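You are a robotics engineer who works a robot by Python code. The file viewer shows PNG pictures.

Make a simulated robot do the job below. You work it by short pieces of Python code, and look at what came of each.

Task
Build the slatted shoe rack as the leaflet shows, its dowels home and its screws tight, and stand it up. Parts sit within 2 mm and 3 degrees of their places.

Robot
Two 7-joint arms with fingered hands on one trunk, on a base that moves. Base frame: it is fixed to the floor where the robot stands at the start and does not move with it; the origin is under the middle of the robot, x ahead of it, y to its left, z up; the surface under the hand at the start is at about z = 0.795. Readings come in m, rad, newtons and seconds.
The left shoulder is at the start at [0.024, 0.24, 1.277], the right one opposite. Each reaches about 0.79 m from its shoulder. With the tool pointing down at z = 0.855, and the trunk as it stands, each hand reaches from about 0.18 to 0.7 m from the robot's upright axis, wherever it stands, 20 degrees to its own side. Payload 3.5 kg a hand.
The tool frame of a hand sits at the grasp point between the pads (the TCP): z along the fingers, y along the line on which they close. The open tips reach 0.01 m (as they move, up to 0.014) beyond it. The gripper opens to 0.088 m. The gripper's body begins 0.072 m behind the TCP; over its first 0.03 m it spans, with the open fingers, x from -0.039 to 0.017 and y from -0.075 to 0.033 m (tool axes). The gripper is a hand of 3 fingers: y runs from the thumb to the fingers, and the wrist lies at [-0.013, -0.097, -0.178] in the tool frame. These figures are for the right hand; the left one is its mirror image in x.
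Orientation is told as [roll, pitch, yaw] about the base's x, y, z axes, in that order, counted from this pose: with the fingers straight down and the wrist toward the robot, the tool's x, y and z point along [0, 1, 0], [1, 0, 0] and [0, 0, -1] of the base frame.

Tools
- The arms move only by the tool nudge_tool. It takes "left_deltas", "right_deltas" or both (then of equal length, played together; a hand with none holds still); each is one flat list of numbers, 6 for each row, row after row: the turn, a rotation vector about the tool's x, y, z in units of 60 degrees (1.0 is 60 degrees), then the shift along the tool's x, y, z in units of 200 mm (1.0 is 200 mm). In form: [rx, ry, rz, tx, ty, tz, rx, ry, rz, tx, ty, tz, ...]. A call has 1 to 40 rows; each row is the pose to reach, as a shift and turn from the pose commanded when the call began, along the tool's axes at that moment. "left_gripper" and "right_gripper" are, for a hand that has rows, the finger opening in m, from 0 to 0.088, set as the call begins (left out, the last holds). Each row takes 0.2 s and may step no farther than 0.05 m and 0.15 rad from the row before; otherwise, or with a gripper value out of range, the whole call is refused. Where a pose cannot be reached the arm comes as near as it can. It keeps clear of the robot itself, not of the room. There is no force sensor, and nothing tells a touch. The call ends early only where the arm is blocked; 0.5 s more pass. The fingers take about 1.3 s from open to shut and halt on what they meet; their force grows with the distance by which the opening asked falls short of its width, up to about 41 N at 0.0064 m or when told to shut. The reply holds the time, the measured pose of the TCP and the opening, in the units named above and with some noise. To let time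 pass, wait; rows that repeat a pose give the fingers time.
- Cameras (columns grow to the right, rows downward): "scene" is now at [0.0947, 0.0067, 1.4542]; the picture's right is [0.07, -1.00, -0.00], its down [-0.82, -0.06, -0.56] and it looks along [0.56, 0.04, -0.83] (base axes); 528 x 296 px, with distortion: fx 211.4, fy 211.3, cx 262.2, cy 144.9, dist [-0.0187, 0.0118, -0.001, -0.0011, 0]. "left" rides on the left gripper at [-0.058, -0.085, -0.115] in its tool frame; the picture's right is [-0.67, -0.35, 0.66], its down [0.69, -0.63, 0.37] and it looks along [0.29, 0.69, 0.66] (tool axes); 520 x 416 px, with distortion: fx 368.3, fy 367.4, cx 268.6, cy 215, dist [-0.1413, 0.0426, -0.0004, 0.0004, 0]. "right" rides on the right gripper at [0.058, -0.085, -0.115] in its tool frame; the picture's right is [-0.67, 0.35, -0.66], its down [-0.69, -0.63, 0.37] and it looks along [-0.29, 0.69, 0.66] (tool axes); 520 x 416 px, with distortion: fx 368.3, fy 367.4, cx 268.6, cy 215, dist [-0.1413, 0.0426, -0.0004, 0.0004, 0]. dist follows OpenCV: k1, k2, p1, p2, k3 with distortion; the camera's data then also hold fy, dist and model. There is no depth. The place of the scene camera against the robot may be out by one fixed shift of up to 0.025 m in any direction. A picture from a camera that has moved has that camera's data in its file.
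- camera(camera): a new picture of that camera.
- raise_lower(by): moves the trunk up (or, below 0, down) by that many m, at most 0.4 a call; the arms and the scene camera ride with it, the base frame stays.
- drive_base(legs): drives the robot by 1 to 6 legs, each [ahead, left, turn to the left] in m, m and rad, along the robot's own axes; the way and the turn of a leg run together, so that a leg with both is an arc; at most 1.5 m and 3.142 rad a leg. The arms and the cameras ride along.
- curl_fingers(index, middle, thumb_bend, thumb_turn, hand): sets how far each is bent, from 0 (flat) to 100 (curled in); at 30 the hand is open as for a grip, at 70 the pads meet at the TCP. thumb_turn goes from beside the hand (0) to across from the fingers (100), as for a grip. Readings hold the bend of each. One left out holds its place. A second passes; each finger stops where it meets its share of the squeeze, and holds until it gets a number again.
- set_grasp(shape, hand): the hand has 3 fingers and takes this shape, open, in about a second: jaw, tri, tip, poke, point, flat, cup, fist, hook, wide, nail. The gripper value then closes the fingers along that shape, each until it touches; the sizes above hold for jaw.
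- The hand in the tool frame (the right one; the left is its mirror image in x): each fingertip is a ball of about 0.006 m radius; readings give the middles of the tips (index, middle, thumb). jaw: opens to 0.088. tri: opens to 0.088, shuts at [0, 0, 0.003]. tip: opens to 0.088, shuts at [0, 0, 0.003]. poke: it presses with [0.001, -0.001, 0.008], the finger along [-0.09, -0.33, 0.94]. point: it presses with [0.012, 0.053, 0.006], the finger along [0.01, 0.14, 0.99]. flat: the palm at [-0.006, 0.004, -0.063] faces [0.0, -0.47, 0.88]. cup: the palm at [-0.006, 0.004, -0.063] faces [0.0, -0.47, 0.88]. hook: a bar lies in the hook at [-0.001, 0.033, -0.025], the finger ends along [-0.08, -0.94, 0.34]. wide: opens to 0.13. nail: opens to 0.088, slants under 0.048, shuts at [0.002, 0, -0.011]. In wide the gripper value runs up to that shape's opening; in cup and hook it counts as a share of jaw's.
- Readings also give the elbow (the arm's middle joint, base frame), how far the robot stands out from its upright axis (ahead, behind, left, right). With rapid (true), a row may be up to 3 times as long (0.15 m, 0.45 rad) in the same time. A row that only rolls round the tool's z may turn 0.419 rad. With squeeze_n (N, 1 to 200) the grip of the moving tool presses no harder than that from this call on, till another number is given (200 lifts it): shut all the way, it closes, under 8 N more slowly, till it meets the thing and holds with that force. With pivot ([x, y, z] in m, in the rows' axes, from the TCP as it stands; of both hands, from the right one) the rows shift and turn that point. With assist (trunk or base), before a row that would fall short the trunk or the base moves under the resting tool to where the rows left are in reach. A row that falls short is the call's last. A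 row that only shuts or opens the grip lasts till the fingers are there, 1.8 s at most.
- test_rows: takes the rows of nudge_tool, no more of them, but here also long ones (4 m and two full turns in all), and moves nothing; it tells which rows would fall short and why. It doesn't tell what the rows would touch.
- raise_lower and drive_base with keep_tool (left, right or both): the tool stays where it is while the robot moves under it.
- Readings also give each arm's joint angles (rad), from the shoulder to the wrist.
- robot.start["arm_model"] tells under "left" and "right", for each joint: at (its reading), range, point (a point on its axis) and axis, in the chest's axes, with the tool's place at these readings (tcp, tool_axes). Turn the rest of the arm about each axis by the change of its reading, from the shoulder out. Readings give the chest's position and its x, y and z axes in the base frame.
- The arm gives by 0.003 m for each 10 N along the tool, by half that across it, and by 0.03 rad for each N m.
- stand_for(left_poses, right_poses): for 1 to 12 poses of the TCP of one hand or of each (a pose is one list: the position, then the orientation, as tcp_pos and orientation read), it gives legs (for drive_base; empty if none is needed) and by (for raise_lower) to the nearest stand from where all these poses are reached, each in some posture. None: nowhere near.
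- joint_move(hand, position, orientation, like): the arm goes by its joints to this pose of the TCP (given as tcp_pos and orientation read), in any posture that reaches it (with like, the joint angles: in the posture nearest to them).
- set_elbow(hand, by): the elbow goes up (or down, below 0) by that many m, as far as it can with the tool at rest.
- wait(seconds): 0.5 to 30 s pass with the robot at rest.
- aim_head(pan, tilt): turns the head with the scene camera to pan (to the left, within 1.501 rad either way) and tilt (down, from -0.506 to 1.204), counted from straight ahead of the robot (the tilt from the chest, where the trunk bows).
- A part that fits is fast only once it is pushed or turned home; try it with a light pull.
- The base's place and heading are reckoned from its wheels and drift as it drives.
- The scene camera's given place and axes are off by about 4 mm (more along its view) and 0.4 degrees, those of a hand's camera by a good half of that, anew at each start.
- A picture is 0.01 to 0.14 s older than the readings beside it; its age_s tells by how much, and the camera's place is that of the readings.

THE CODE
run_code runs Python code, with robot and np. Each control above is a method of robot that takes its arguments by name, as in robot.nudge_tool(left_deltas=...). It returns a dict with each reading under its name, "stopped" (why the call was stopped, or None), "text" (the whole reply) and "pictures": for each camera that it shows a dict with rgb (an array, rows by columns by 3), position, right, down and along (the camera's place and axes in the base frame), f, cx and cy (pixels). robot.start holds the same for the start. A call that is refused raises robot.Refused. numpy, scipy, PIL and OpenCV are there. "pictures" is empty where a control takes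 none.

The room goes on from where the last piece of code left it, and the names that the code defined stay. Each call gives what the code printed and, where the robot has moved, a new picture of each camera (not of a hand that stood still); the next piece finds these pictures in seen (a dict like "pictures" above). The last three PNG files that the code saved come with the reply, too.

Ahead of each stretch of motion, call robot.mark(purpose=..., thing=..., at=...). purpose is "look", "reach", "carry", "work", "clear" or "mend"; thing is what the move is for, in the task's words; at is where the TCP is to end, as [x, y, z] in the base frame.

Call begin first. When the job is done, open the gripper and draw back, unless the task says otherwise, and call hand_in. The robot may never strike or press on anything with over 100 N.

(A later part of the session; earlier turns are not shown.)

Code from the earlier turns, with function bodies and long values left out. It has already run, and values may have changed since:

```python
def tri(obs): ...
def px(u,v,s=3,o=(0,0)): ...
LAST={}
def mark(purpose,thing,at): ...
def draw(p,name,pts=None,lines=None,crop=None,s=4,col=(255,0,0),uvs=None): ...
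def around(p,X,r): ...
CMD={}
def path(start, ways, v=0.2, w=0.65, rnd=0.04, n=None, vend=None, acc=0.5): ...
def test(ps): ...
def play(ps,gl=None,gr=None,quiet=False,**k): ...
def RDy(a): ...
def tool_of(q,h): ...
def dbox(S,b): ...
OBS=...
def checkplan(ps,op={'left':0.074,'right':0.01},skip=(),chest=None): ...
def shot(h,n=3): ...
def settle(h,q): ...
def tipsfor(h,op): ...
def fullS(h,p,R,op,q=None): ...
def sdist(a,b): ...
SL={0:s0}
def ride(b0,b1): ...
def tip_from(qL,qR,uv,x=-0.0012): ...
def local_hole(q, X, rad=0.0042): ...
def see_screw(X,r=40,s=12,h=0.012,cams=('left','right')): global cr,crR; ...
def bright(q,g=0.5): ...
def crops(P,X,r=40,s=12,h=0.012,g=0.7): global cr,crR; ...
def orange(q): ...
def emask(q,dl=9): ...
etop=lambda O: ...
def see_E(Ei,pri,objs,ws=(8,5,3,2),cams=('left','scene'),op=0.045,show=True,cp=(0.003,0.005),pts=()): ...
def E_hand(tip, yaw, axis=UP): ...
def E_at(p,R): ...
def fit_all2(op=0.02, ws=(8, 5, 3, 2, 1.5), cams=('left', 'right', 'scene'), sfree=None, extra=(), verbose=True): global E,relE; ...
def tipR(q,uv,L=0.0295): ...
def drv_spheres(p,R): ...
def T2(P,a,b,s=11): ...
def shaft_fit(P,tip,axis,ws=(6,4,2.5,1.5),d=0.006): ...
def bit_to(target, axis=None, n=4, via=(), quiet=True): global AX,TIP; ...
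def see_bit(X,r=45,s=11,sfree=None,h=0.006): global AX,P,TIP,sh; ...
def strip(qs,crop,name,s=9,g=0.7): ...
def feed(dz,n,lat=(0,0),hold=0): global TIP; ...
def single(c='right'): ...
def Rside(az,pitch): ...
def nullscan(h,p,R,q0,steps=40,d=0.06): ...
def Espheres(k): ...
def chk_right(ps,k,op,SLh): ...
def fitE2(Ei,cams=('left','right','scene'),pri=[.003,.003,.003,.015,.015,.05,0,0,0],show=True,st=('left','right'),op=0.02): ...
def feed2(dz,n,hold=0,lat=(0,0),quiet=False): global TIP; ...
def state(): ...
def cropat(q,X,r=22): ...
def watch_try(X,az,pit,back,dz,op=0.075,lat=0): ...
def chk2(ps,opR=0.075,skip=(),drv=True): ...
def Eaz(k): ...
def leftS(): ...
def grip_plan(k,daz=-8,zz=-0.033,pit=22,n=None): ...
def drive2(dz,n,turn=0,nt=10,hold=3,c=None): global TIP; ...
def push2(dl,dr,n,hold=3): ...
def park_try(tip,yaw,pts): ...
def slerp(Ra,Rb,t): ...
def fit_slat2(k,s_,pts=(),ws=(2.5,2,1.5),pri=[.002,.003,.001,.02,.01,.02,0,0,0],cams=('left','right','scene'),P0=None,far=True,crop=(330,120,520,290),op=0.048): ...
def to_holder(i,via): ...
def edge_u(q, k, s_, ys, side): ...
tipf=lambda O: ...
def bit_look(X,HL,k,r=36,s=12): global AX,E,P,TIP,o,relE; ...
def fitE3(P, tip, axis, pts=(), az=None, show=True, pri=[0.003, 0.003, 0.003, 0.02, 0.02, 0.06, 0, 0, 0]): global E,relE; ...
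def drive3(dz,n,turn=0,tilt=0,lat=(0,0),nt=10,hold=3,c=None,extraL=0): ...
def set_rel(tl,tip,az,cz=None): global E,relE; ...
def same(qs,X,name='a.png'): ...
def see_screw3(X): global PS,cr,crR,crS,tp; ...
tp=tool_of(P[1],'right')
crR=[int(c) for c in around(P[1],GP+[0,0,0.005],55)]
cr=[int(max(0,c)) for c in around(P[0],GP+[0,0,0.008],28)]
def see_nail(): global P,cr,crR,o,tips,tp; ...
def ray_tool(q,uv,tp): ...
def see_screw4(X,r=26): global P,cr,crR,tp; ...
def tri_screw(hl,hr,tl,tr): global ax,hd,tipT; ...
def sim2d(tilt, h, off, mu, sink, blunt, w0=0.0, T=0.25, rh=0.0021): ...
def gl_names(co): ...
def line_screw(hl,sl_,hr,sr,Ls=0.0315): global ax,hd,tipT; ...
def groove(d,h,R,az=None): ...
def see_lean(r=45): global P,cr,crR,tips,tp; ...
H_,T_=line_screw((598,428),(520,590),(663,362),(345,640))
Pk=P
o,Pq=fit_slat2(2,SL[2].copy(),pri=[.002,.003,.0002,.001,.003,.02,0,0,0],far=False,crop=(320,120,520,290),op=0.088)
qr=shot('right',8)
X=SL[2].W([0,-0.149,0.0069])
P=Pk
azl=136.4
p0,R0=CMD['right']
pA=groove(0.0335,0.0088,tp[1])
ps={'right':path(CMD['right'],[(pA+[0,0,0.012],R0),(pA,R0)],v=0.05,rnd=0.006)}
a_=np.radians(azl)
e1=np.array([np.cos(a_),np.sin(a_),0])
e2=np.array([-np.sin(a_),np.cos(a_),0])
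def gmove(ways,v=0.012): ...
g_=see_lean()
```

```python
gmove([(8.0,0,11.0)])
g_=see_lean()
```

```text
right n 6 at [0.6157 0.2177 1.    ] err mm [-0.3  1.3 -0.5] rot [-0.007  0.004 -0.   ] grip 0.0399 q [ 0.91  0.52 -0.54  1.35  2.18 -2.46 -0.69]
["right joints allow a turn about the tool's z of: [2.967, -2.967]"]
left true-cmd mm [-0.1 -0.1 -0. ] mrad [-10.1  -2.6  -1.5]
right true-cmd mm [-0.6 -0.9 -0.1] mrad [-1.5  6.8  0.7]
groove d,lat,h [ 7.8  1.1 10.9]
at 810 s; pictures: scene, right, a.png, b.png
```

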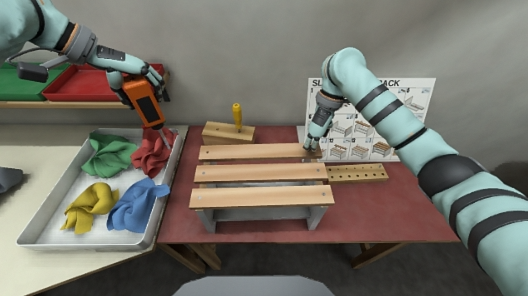

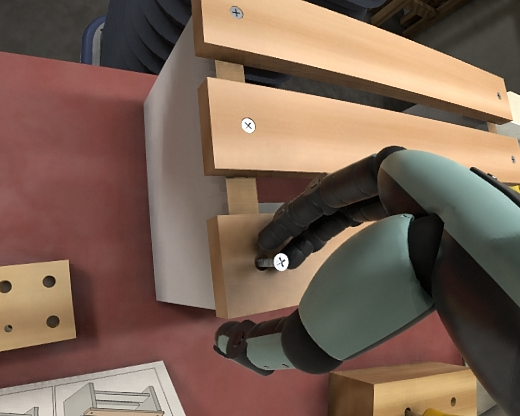

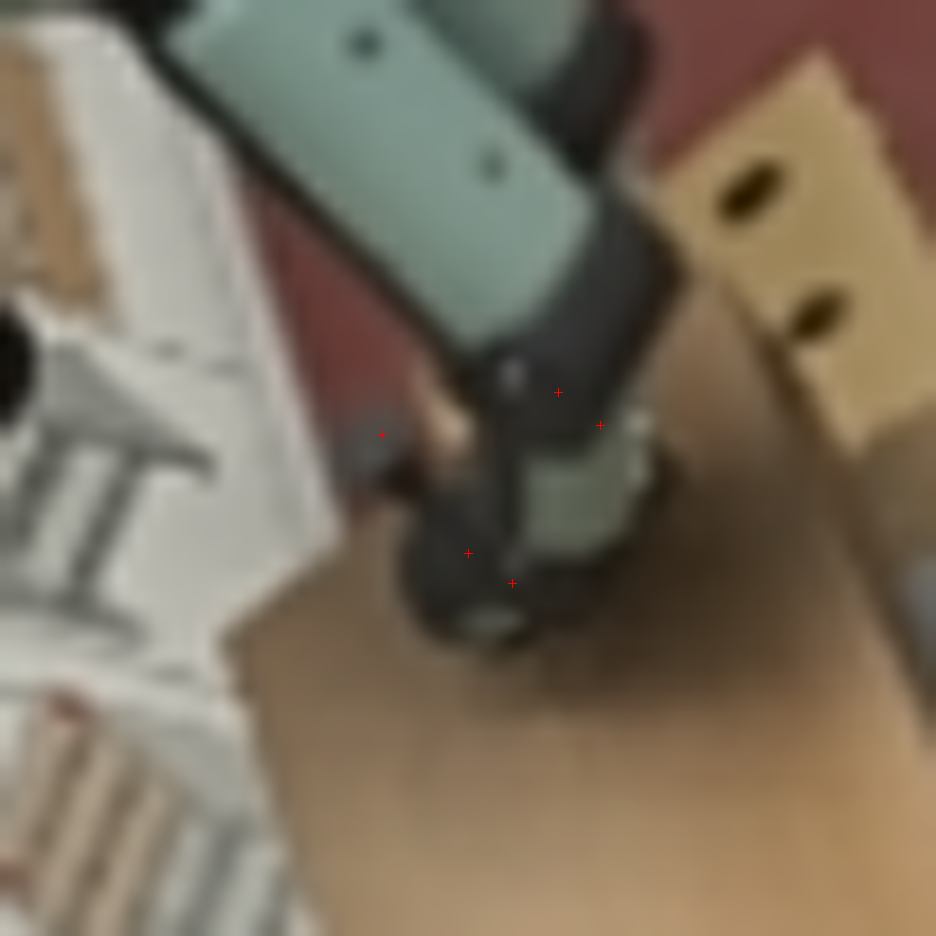

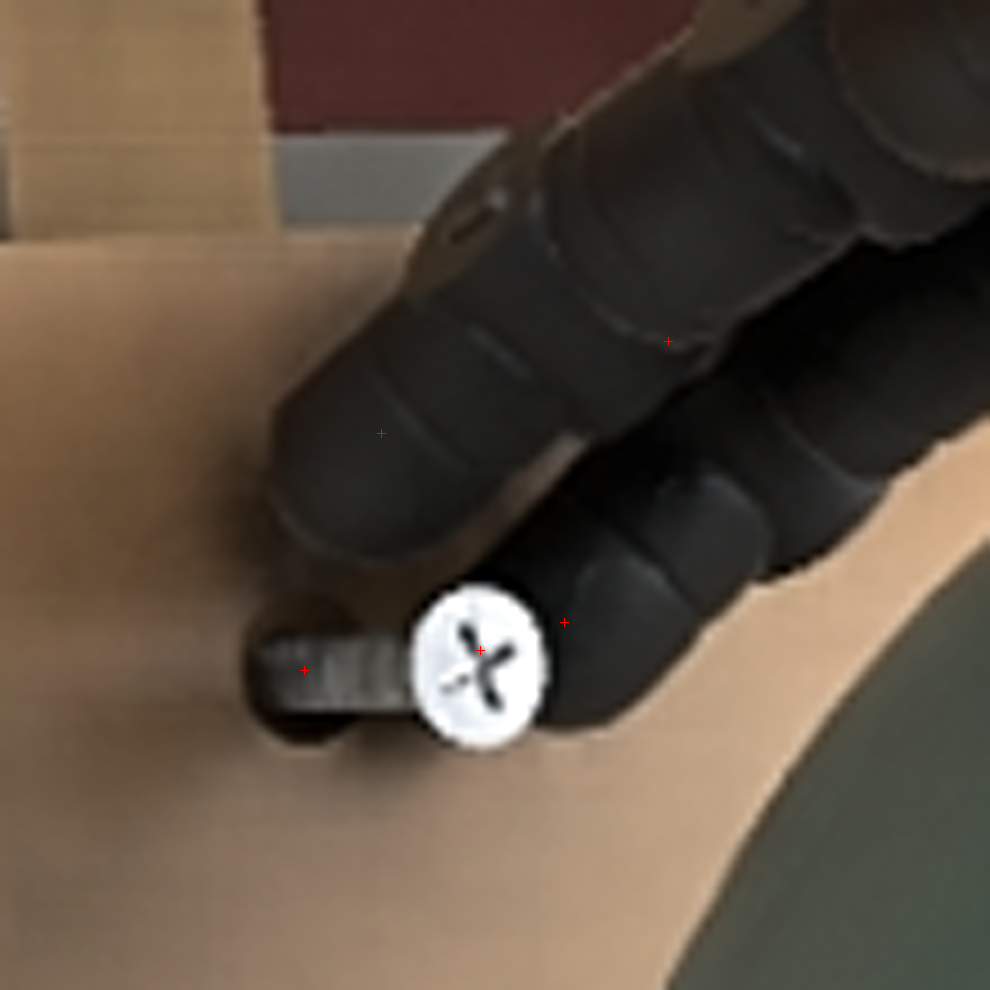

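```python
Pk=P
def slat_now(crop=(320,120,520,290)):
    global X
    o,Pq=fit_slat2(2,SL[2].copy(),pri=[.002,.003,.0002,.001,.003,.02,0,0,0],far=False,crop=crop,op=0.04)
    SL[2]=o['s2']; OBS['s2']=(SL[2].p.copy(),OBS['s1'][1],SL[2].R.copy()); X=SL[2].W([0,-0.149,0.0069]); settle('right',Pq[1]); return Pq
Pq=slat_now()
for k_ in (0,1):
    o_,_=fit_slat2(k_,SL[k_].copy(),pri=[.002,.003,.0002,.001,.003,.02,0,0,0],far=False,op=0.04)
print(tri([(P[0],px(372,455,s=18,o=cr[:2])),(P[1],px(480,665,s=9,o=crR[:2]))])[0]-X)
TH_T=np.array(LAST['right_fingertips'][2]); print(TH_T); TH_T=np.array([0,-0.0263,0.0025])
Rq=RDy(120); nrm=np.array([np.cos(np.radians(126)),np.sin(np.radians(126)),0])
pB=X-nrm*0.012+[0,0,0.0108]-Rq@TH_T
p0,R0=CMD['right']
pth=path(CMD['right'],[(p0+e1*0.008+[0,0,0.001],R0),(pB,Rq)],v=0.04,w=0.35,rnd=0.005)
ps={'right':pth}; checkplan(ps,op={'left':0.04,'right':0.04})
SC=np.array([np.r_[X+[0,0,z],0.004 if z>0.016 else 0.002] for z in (0,0.005,0.01,0.0165)])
print([(int(1e3*sdist(fullS('right',p,R_,0.04),SC)),[round((p+R_@np.array(t))[2]*1e3-979,1) for t in tipsfor('right',0.04)]) for p,R_ in pth])
```

```text
left hole [ 0.49 -0.73 -0.04] right hole [ 2.56 -0.67  0.04] rot [-0.  -8.1  7. ]
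right true-cmd mm [-0.2 -0.  -0.1] mrad [-1.3  6.4  0.3]
left hole [ 0.22  0.4  -0.42] right hole [ 0.54  0.41 -0.27] rot [-0.8 10.5  1.1]
left hole [0.41 0.07 0.29] right hole [0.25 0.07 0.39] rot [-0.5  5.8 -0.5]
[0.0014 0.0006 0.0167]
[ 0.0005 -0.0271  0.0017]
right ik err 0.0002 max dq [0.01 0.01 0.02 0.02 0.01 0.03 0.01] end [ 0.82  0.49 -0.42  1.27  2.25 -2.29 -0.63] [(4, 's2'), (4, 's2'), (5, 's2'), (4, 's2'), (4, 's2'), (4, 's2'), (4, 's2'), (4, 's2'), (3, 's2'), (3, 's2')]
every row is in reach
[(1, [np.float64(10.6), np.float64(10.6), np.float64(26.8)]), (4, [np.float64(11.1), np.float64(11.1), np.float64(27.3)]), (9, [np.float64(11.2), np.float64(11.3), np.float64(25.9)]), (12, [np.float64(11.0), np.float64(11.1), np.float64(23.2)]), (14, [np.float64(10.7), np.float64(10.9), np.float64(20.4)]), (10, [np.float64(10.6), np.float64(10.7), np.float64(17.6)]), (7, [np.float64(10.4), np.float64(10.5), np.float64(14.8)]), (3, [np.float64(10.3), np.float64(10.3), np.float64(12.3)]), (1, [np.float64(10.2), np.float64(10.2), np.float64(10.7)]), (0, [np.float64(10.2), np.float64(10.2), np.float64(10.2)])]
at 810 s; pictures: scene, a.png, b.png
```

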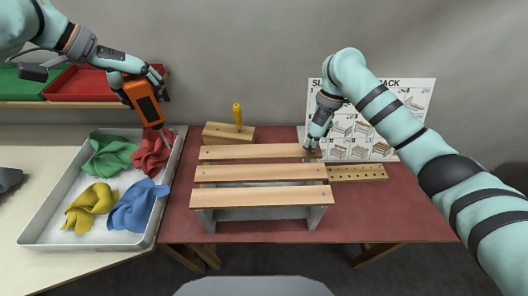

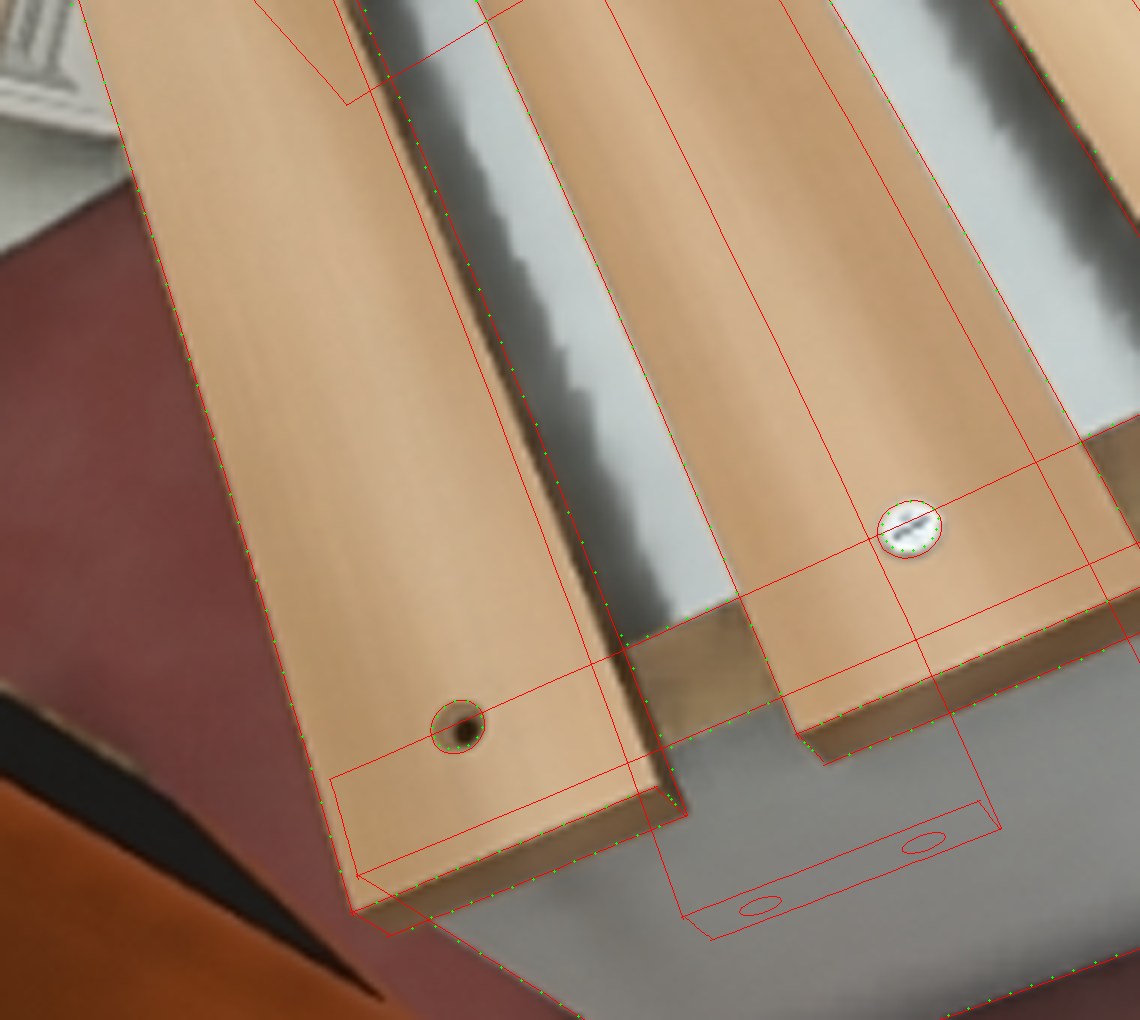

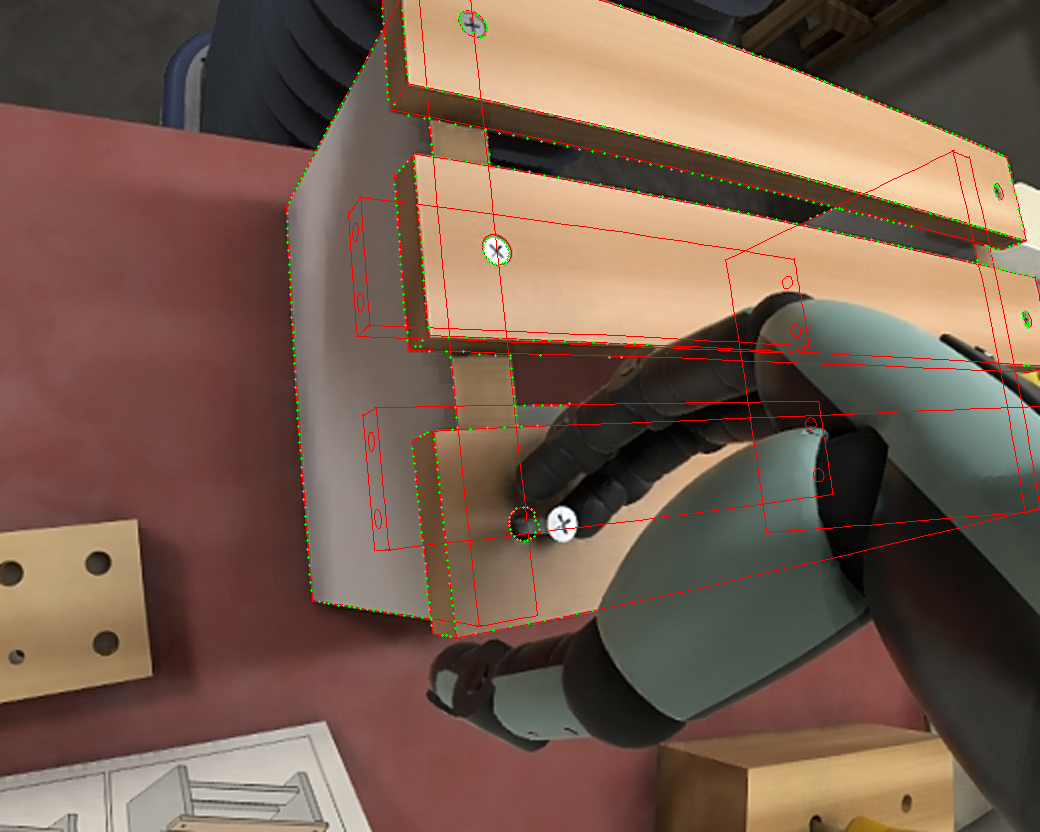

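```python
mark('mend','back slat',pB)
play(ps)
def see_thumb():
    global P,tp,crR
    Pq=slat_now(); P=Pq; tp=tool_of(Pq[1],'right'); th_=tp[0]+tp[1]@TH_T
    crR=[int(max(0,c)) for c in around(Pq[1],X+[0,0,0.008],55)]; draw(Pq[1],'b.png',crop=crR,s=9,pts=[X,X+[0,0,0.0175],th_])
    print('thumb-hole',((th_-X)*1e3).round(1),'dist',np.hypot(*(th_-X)[:2]*1e3).round(1),'az',np.degrees(np.arctan2(*(X-th_)[1::-1])).round(0)); return th_
th_=see_thumb()
```

```text
right n 10 at [0.6023 0.2436 0.9931] err mm [2.6 2.  0.9] rot [-0.006  0.01   0.002] grip 0.0399 q [ 0.84  0.49 -0.44  1.26  2.26 -2.28 -0.62]
["right joints allow a turn about the tool's z of: [2.967, -3.142]"]
left hole [ 0.49 -0.75 -0.09] right hole [ 2.59 -0.69  0.22] rot [-0.8 -7.4  7.1]
right true-cmd mm [ 0.7 -0.2  0.3] mrad [-4.6  6.4  3. ]
thumb-hole [ 7.7 -9.9 10.9] dist 12.5 az 128.0
at 812 s; pictures: scene, right, a.png, b.png
```

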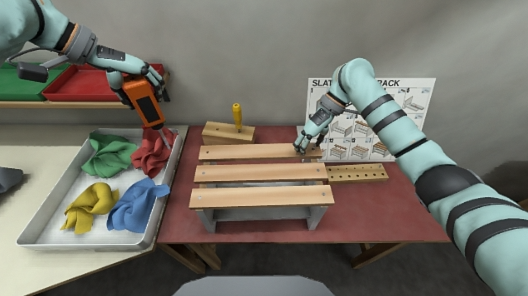

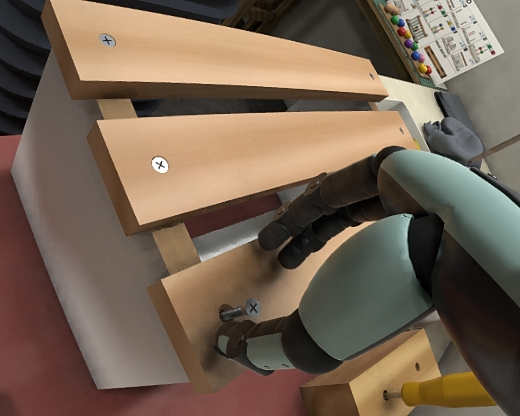

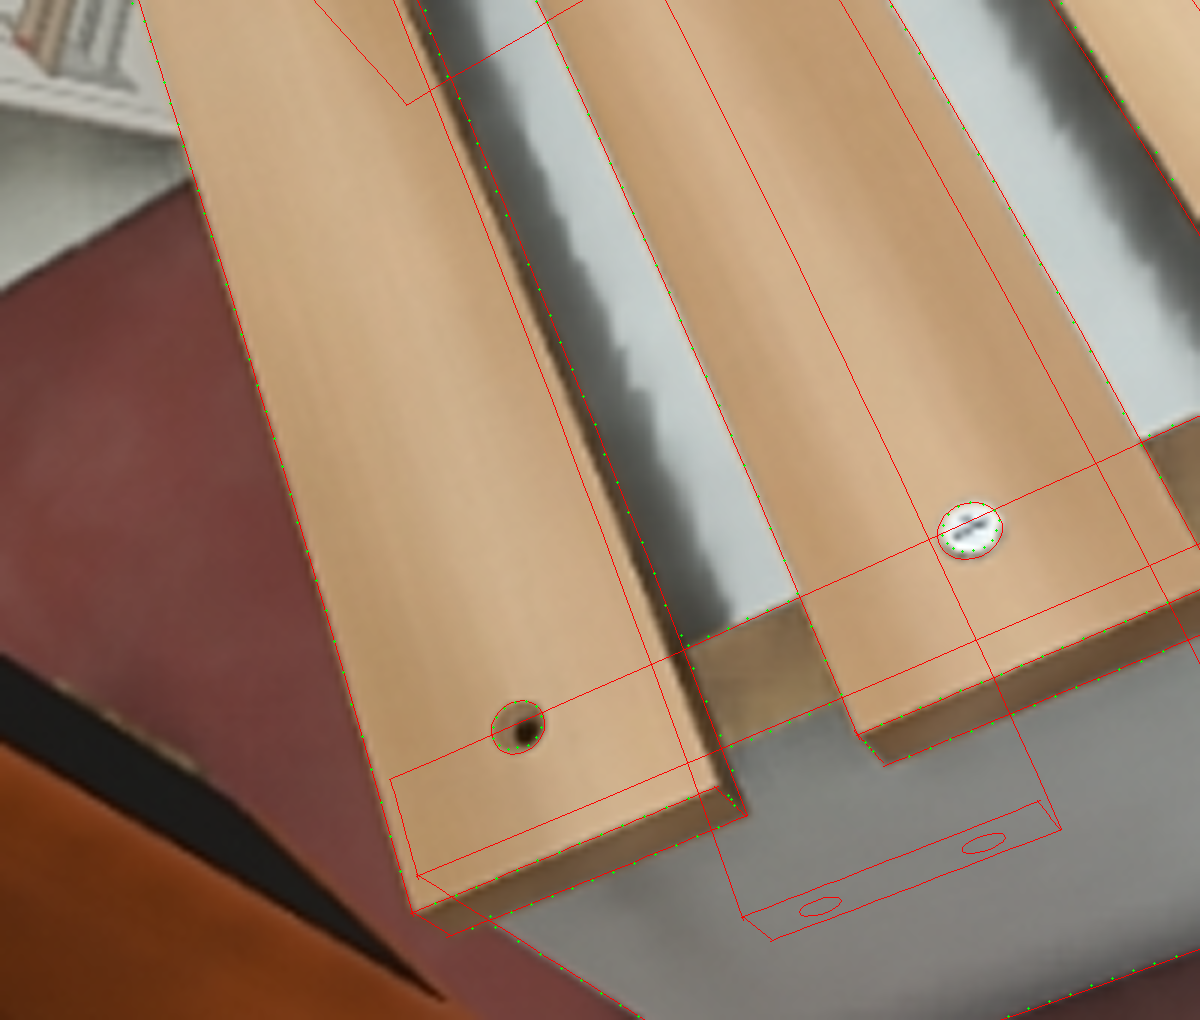

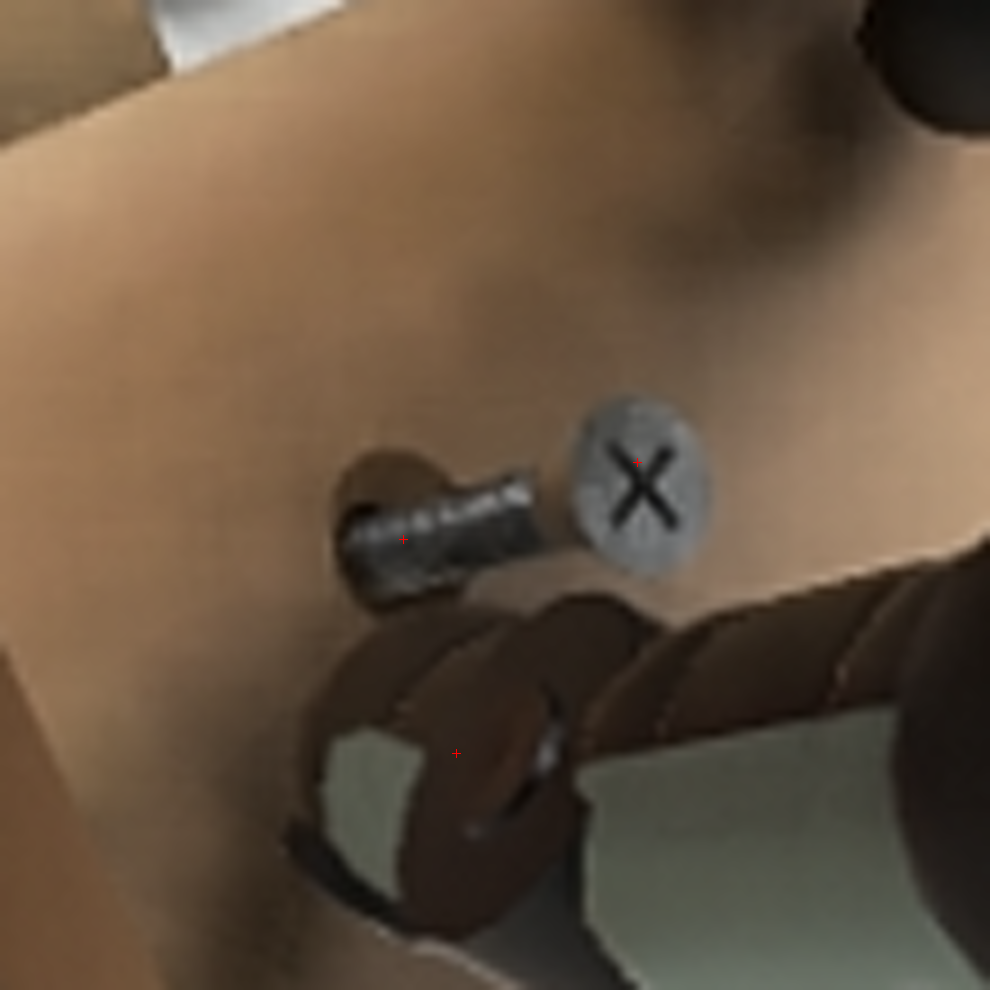

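```python
nrm=np.array([np.cos(np.radians(125)),np.sin(np.radians(125)),0])
p0,R0=CMD['right']; c1=X-nrm*0.0077+[0,0,0.0105]; c2=c1+[-0.0011,0.0005,0]
play({'right':[(p0+(c1-th_)*0.5,R0),(p0+(c1-th_),R0),(p0+c2-th_,R0)]})
th_=see_thumb()
```

```text
right n 3 at [0.5964 0.2468 0.9931] err mm [0.4 1.4 1.1] rot [-0.006  0.01   0.002] grip 0.0399 q [ 0.83  0.49 -0.44  1.29  2.26 -2.27 -0.61]
["right joints allow a turn about the tool's z of: [2.967, -3.142]"]
left hole [ 0.56 -0.81 -0.2 ] right hole [ 2.51 -0.75  0.32] rot [-1.5 -6.6  6.6]
right true-cmd mm [-0.6 -0.1 -0.2] mrad [-2.1  9.9  0.8]
thumb-hole [ 2.7 -5.9 10.1] dist 6.5 az 115.0
at 813 s; pictures: scene, right, a.png, b.png
```

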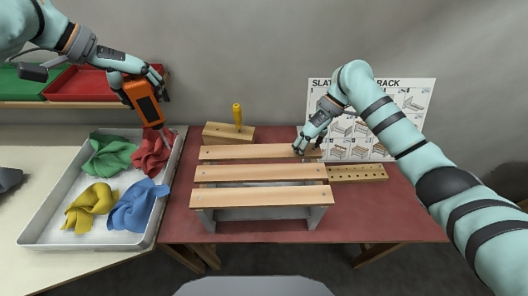

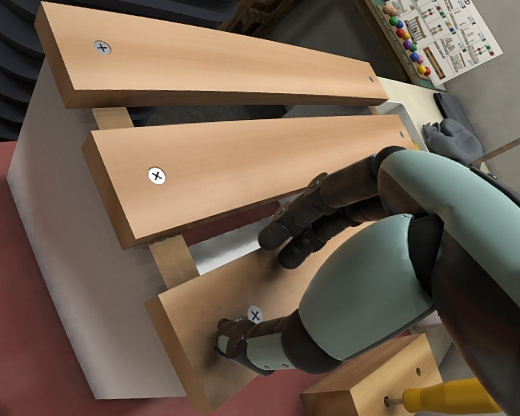

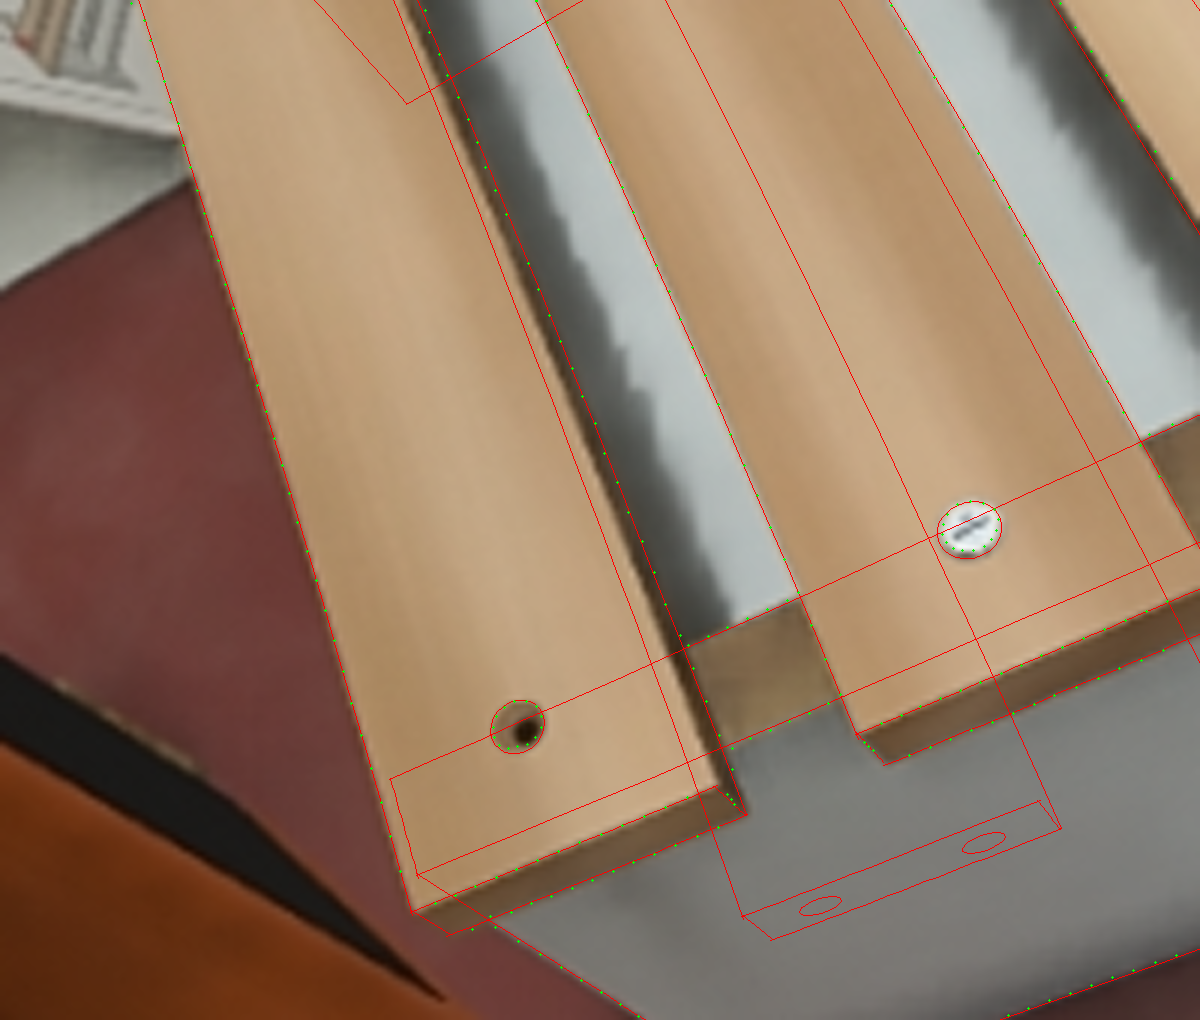

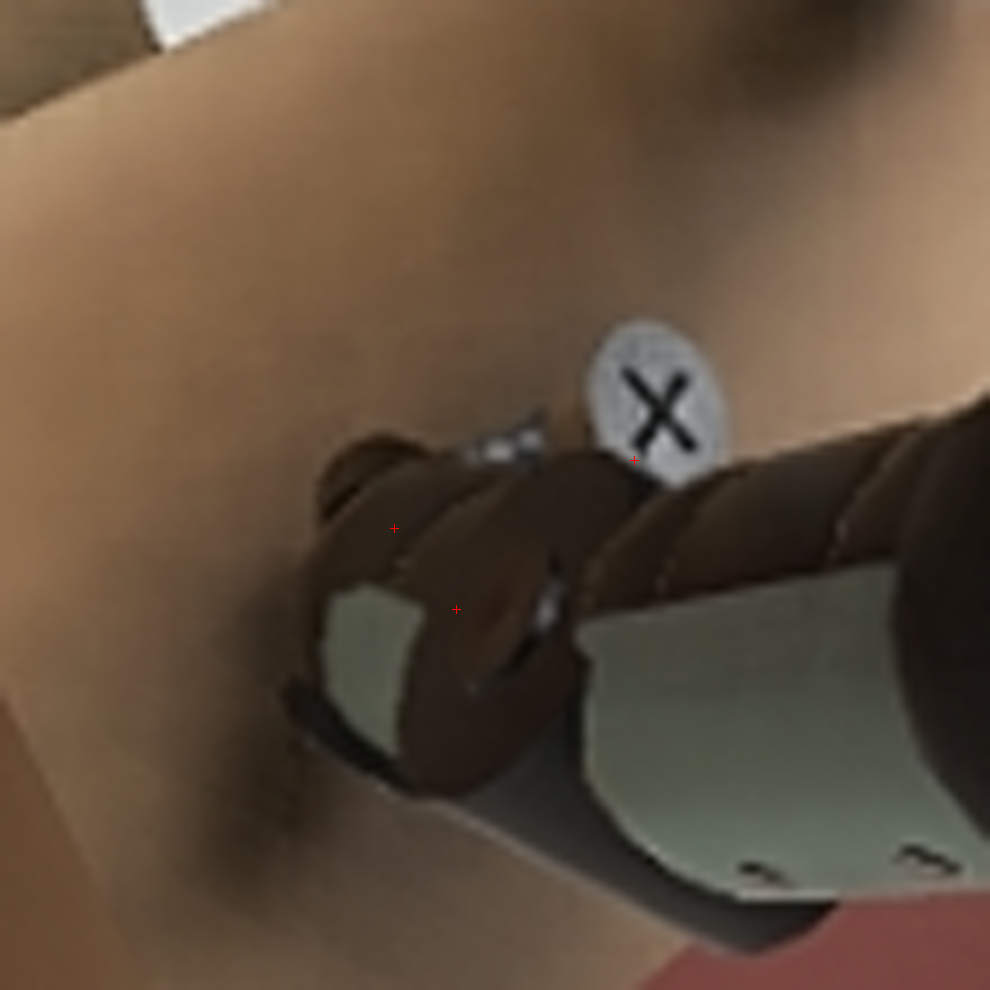

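```python
CN=SL[2].W([0.02405,-0.1702,0]); print(CN)
Rq=RDy(68); p0,R0=CMD['right']
tB=CN-nrm*0.0105+[0,0,0.0005]
pth=path(CMD['right'],[(th_-nrm*0.009+[0,0,0.003]-R0@TH_T,R0),(tB+[0.001,-0.001,0.022]-Rq@TH_T,Rq),(tB-Rq@TH_T,Rq)],v=0.09,w=0.6,rnd=0.008)
ps={'right':pth}; checkplan(ps,op={'left':0.04,'right':0.04})
print([(int(1e3*sdist(fullS('right',p,R_,0.04),SC)),int(1e3*dbox(fullS('right',p,R_,0.04),OBS['s2']).min())) for p,R_ in pth])
```

```text
[0.6306 0.2081 0.9724]
right ik err 0.0002 max dq [0.02 0.01 0.03 0.03 0.08 0.07 0.08] end [ 0.64  0.48 -0.26  1.45  1.62 -1.74 -0.23] [(4, 's2'), (6, 's2'), (6, 's2'), (6, 's2'), (7, 's2'), (7, 's2'), (7, 's2'), (11, 's2'), (12, 's2'), (7, 's2'), (4, 's2'), (3, 's2')]
every row is in reach
[(-1, 3), (5, 5), (9, 5), (13, 6), (17, 6), (19, 6), (23, 7), (27, 9), (29, 11), (28, 6), (28, 2), (27, 1)]
at 813 s; pictures: scene
```

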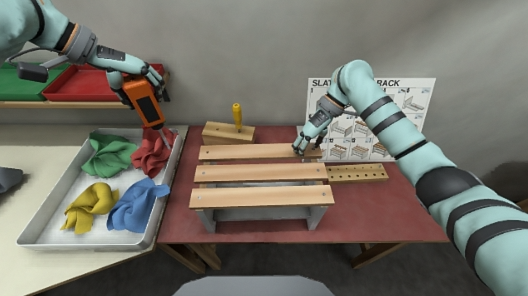

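```python
tB=CN-nrm*0.0115+[0,0,0.001]
ps={'right':path(CMD['right'],[(th_-nrm*0.009+[0,0,0.003]-R0@TH_T,R0),(tB+[0.001,-0.001,0.022]-Rq@TH_T,Rq),(tB-Rq@TH_T,Rq)],v=0.09,w=0.6,rnd=0.008)}
mark('mend','back slat',tB-Rq@TH_T)
play(ps)
def see_corner():
    global P,tp,crR,CN
    Pq=slat_now(); P=Pq; tp=tool_of(Pq[1],'right'); th_=tp[0]+tp[1]@TH_T; CN=SL[2].W([0.02405,-0.1702,0])
    crR=[int(max(0,c)) for c in around(Pq[1],(X+CN)/2+[0,0,0.004],65)]; draw(Pq[1],'b.png',crop=crR,s=8,pts=[X,X+[0,0,0.0155],X+[0,0,0.0175],th_,CN,CN+[0,0,0.0069]])
    print('thumb-corner',((th_-CN)*1e3).round(1),'dist',np.hypot(*(th_-CN)[:2]*1e3).round(1),'az',np.degrees(np.arctan2(*(CN-th_)[1::-1])).round(0)); return th_
th_=see_corner()
```

```text
right n 12 at [0.6476 0.2252 0.975 ] err mm [ 0.5  2.1 -0.9] rot [-0.001  0.009 -0.005] grip 0.0399 q [ 0.65  0.48 -0.25  1.46  1.62 -1.75 -0.21]
["right joints allow a turn about the tool's z of: [2.443, -1.571]"]
left hole [ 0.45 -0.74 -0.13] right hole [ 2.65 -0.68  0.4 ] rot [-1.6 -6.8  7.4]
right true-cmd mm [-0.4  0.8 -0.9] mrad [ 2.3 11.2 -3.3]
thumb-corner [ 5.9 -8.7  0. ] dist 10.5 az 124.0
at 816 s; pictures: scene, right, a.png, b.png
```

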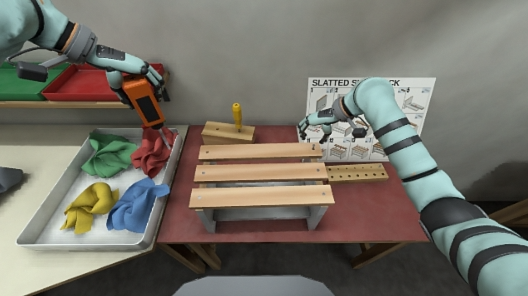

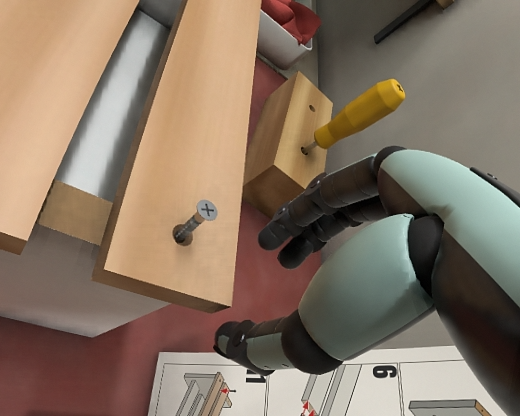

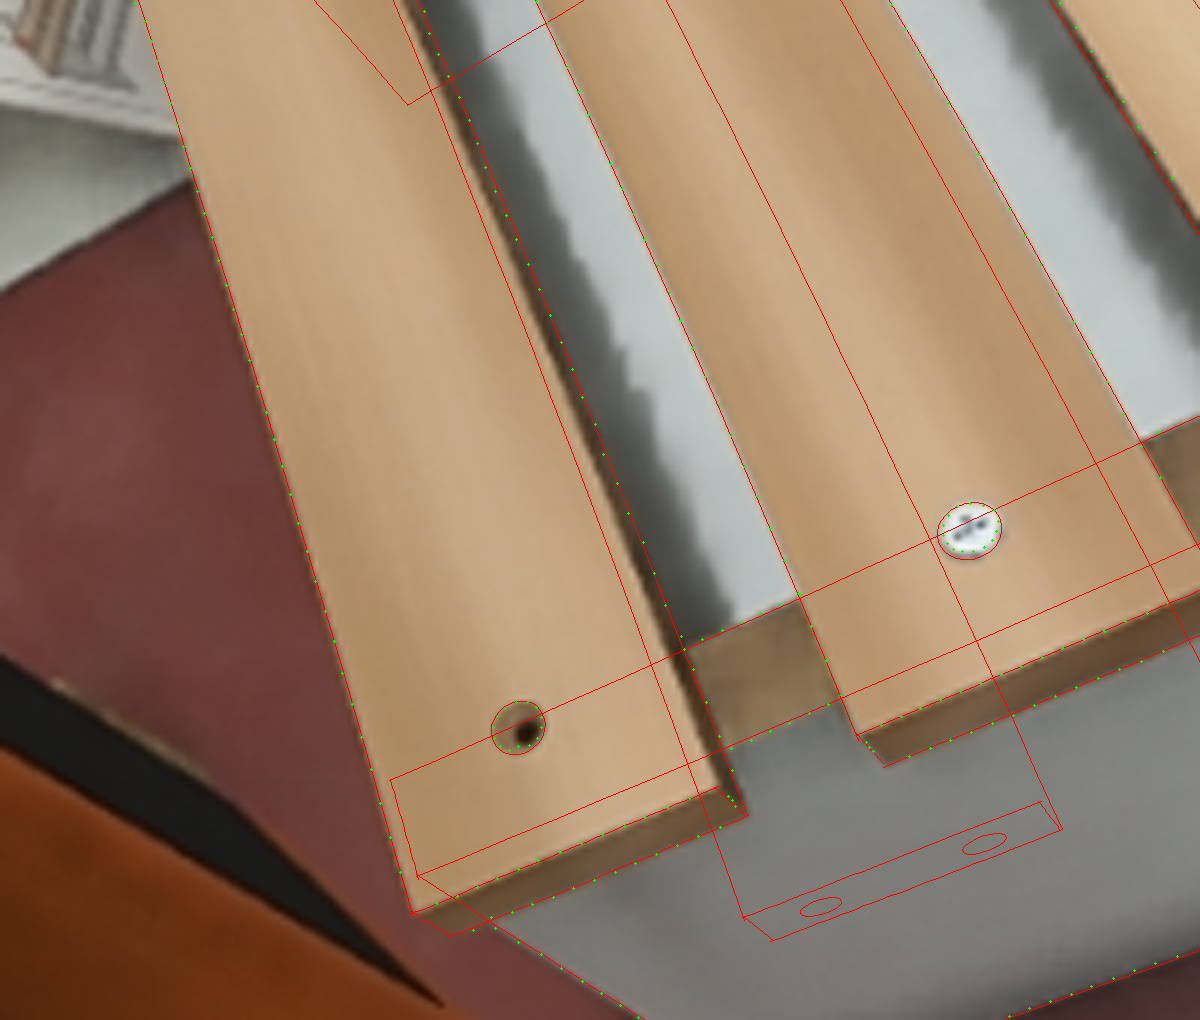

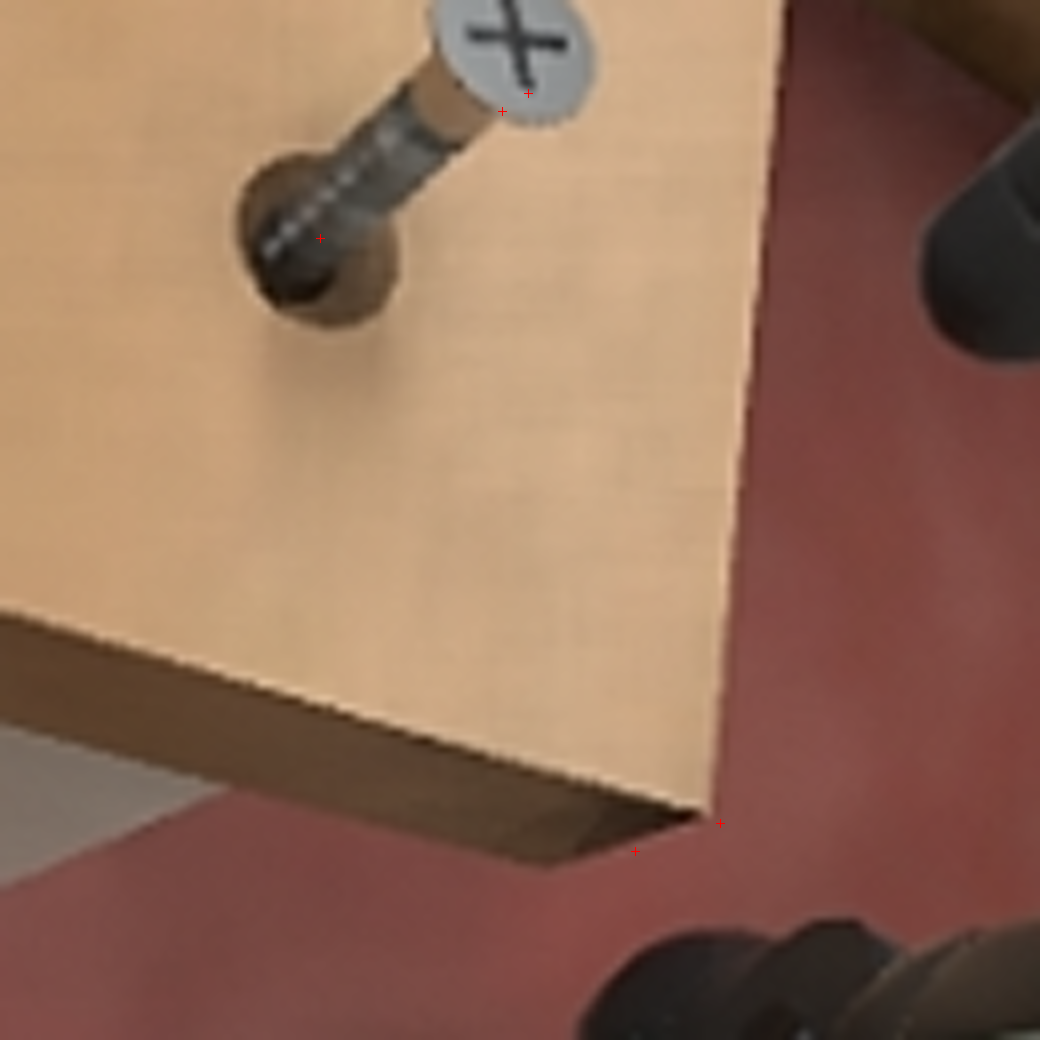

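```python
p0,R0=CMD['right']; c1=CN-nrm*0.006; c2=c1+[-0.0011,0.0004,0]
play({'right':[(p0+(c1-th_)*0.6,R0),(p0+(c1-th_),R0),(p0+c2-th_,R0)]})
th_=see_corner()
```

```text
right n 3 at [0.6439 0.2281 0.9755] err mm [0.8 0.1 0.5] rot [-0.001  0.009 -0.005] grip 0.0399 q [ 0.64  0.48 -0.26  1.47  1.62 -1.75 -0.19]
["right joints allow a turn about the tool's z of: [2.269, -1.571]"]
left hole [ 0.43 -0.73 -0.1 ] right hole [ 2.61 -0.66  0.37] rot [-1.4 -6.7  7.3]
right true-cmd mm [ 0.2 -0.3 -0.2] mrad [ 1.7 11.  -2.6]
thumb-corner [ 2.6 -4.8 -0.2] dist 5.5 az 119.0
at 817 s; pictures: scene, right, a.png, b.png
```

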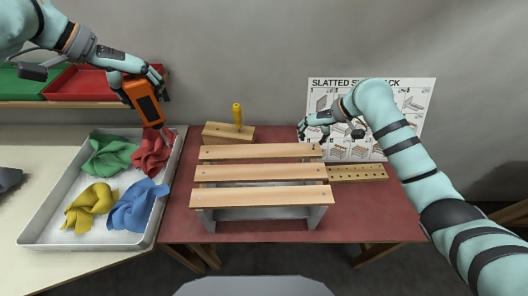

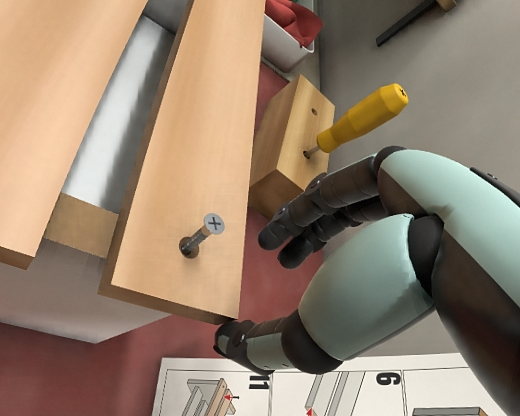

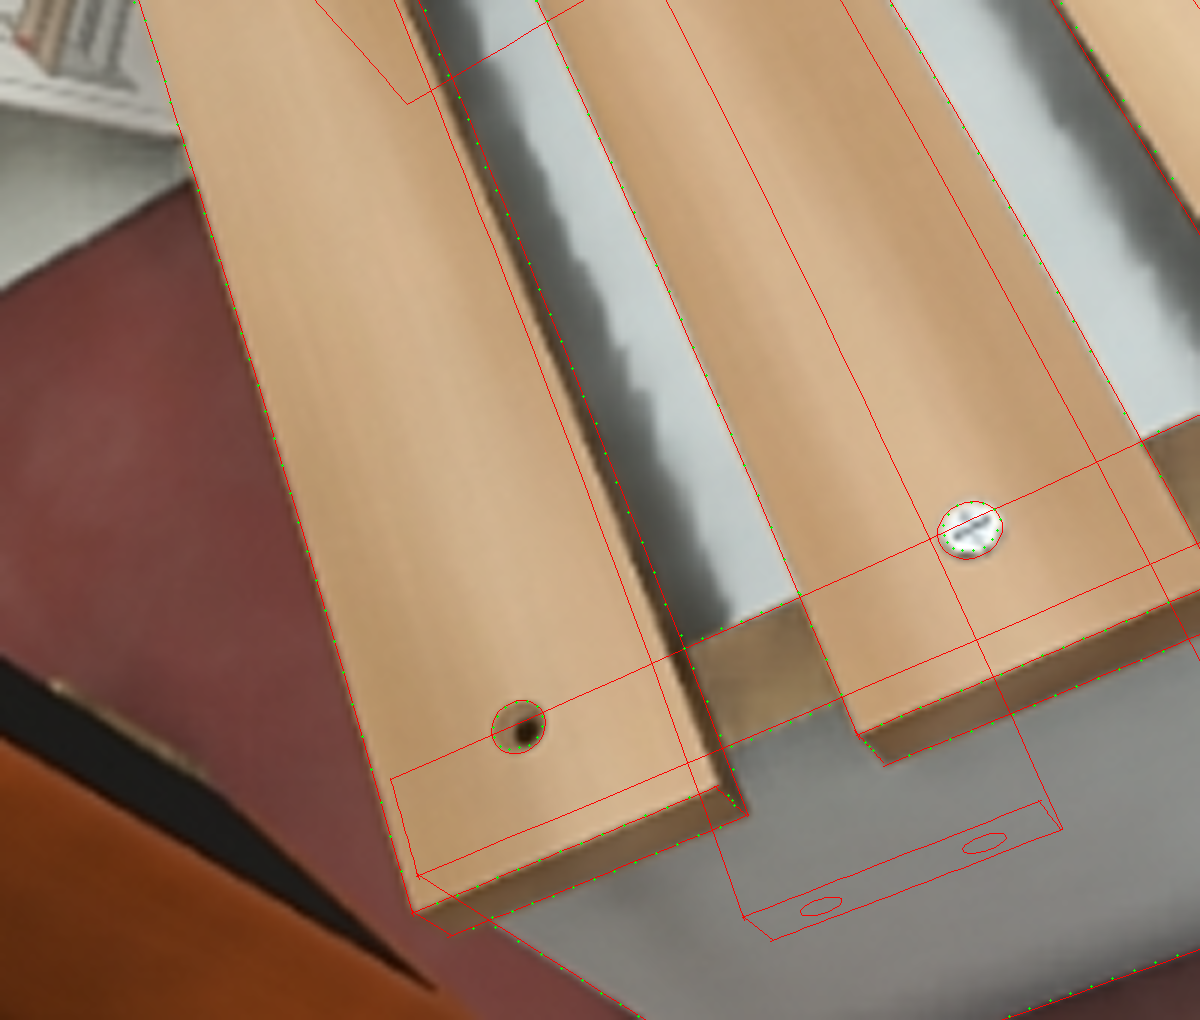

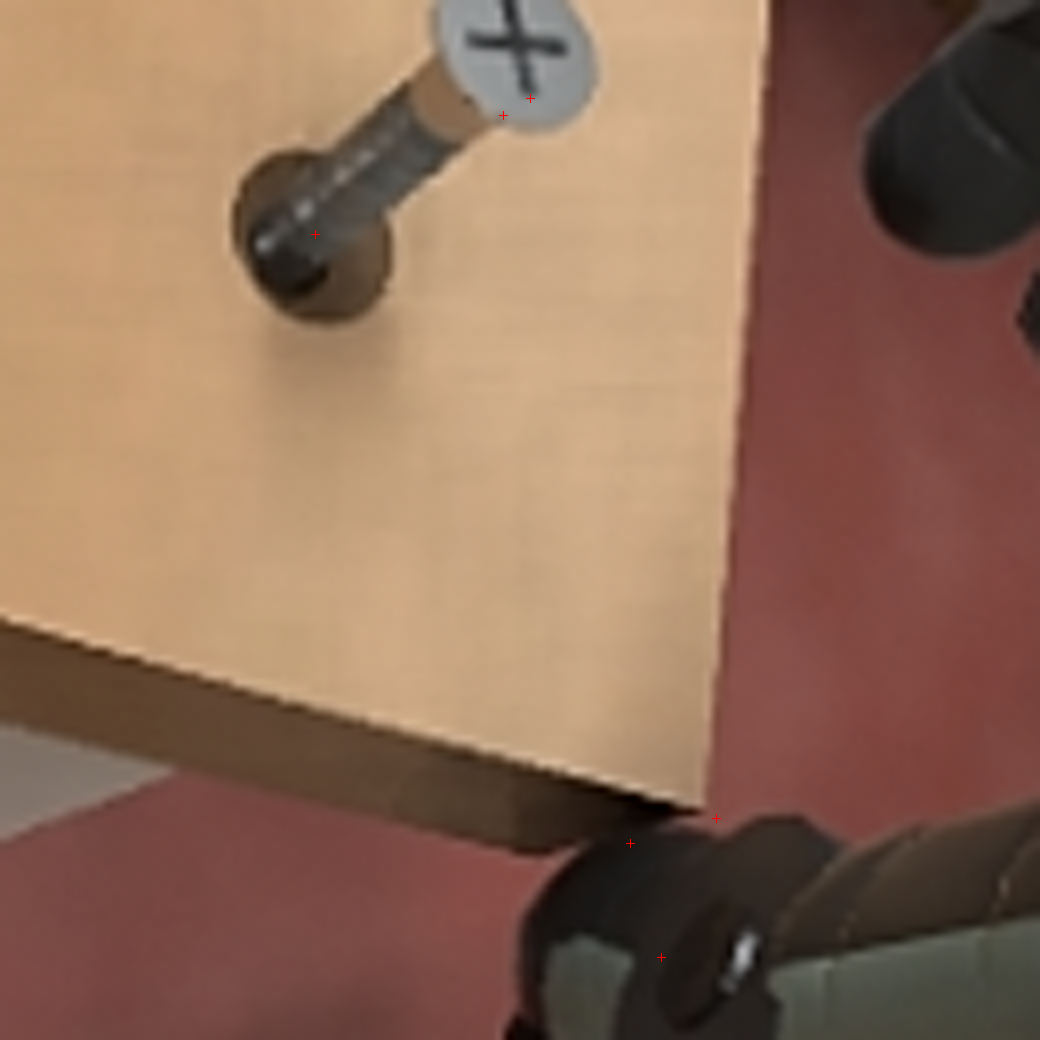

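```python
p0,R0=CMD['right']
play({'right':[(p0+[-0.0015,0.0006,0],R0)]})
th_=see_corner()
```

```text
right n 1 at [0.6441 0.229  0.976 ] err mm [2.2 0.7 1.3] rot [-0.001  0.009 -0.005] grip 0.0399 q [ 0.64  0.48 -0.26  1.48  1.62 -1.75 -0.19]
["right joints allow a turn about the tool's z of: [2.269, -1.745]"]
left hole [ 0.43 -0.71 -0.06] right hole [ 2.62 -0.65  0.4 ] rot [-1.3 -7.   7.3]
right true-cmd mm [ 0.8 -0.2  0.4] mrad [ 1.7 11.  -2.6]
thumb-corner [ 1.9 -4.4  0.1] dist 4.8 az 113.0
at 818 s; pictures: scene, a.png, b.png
```

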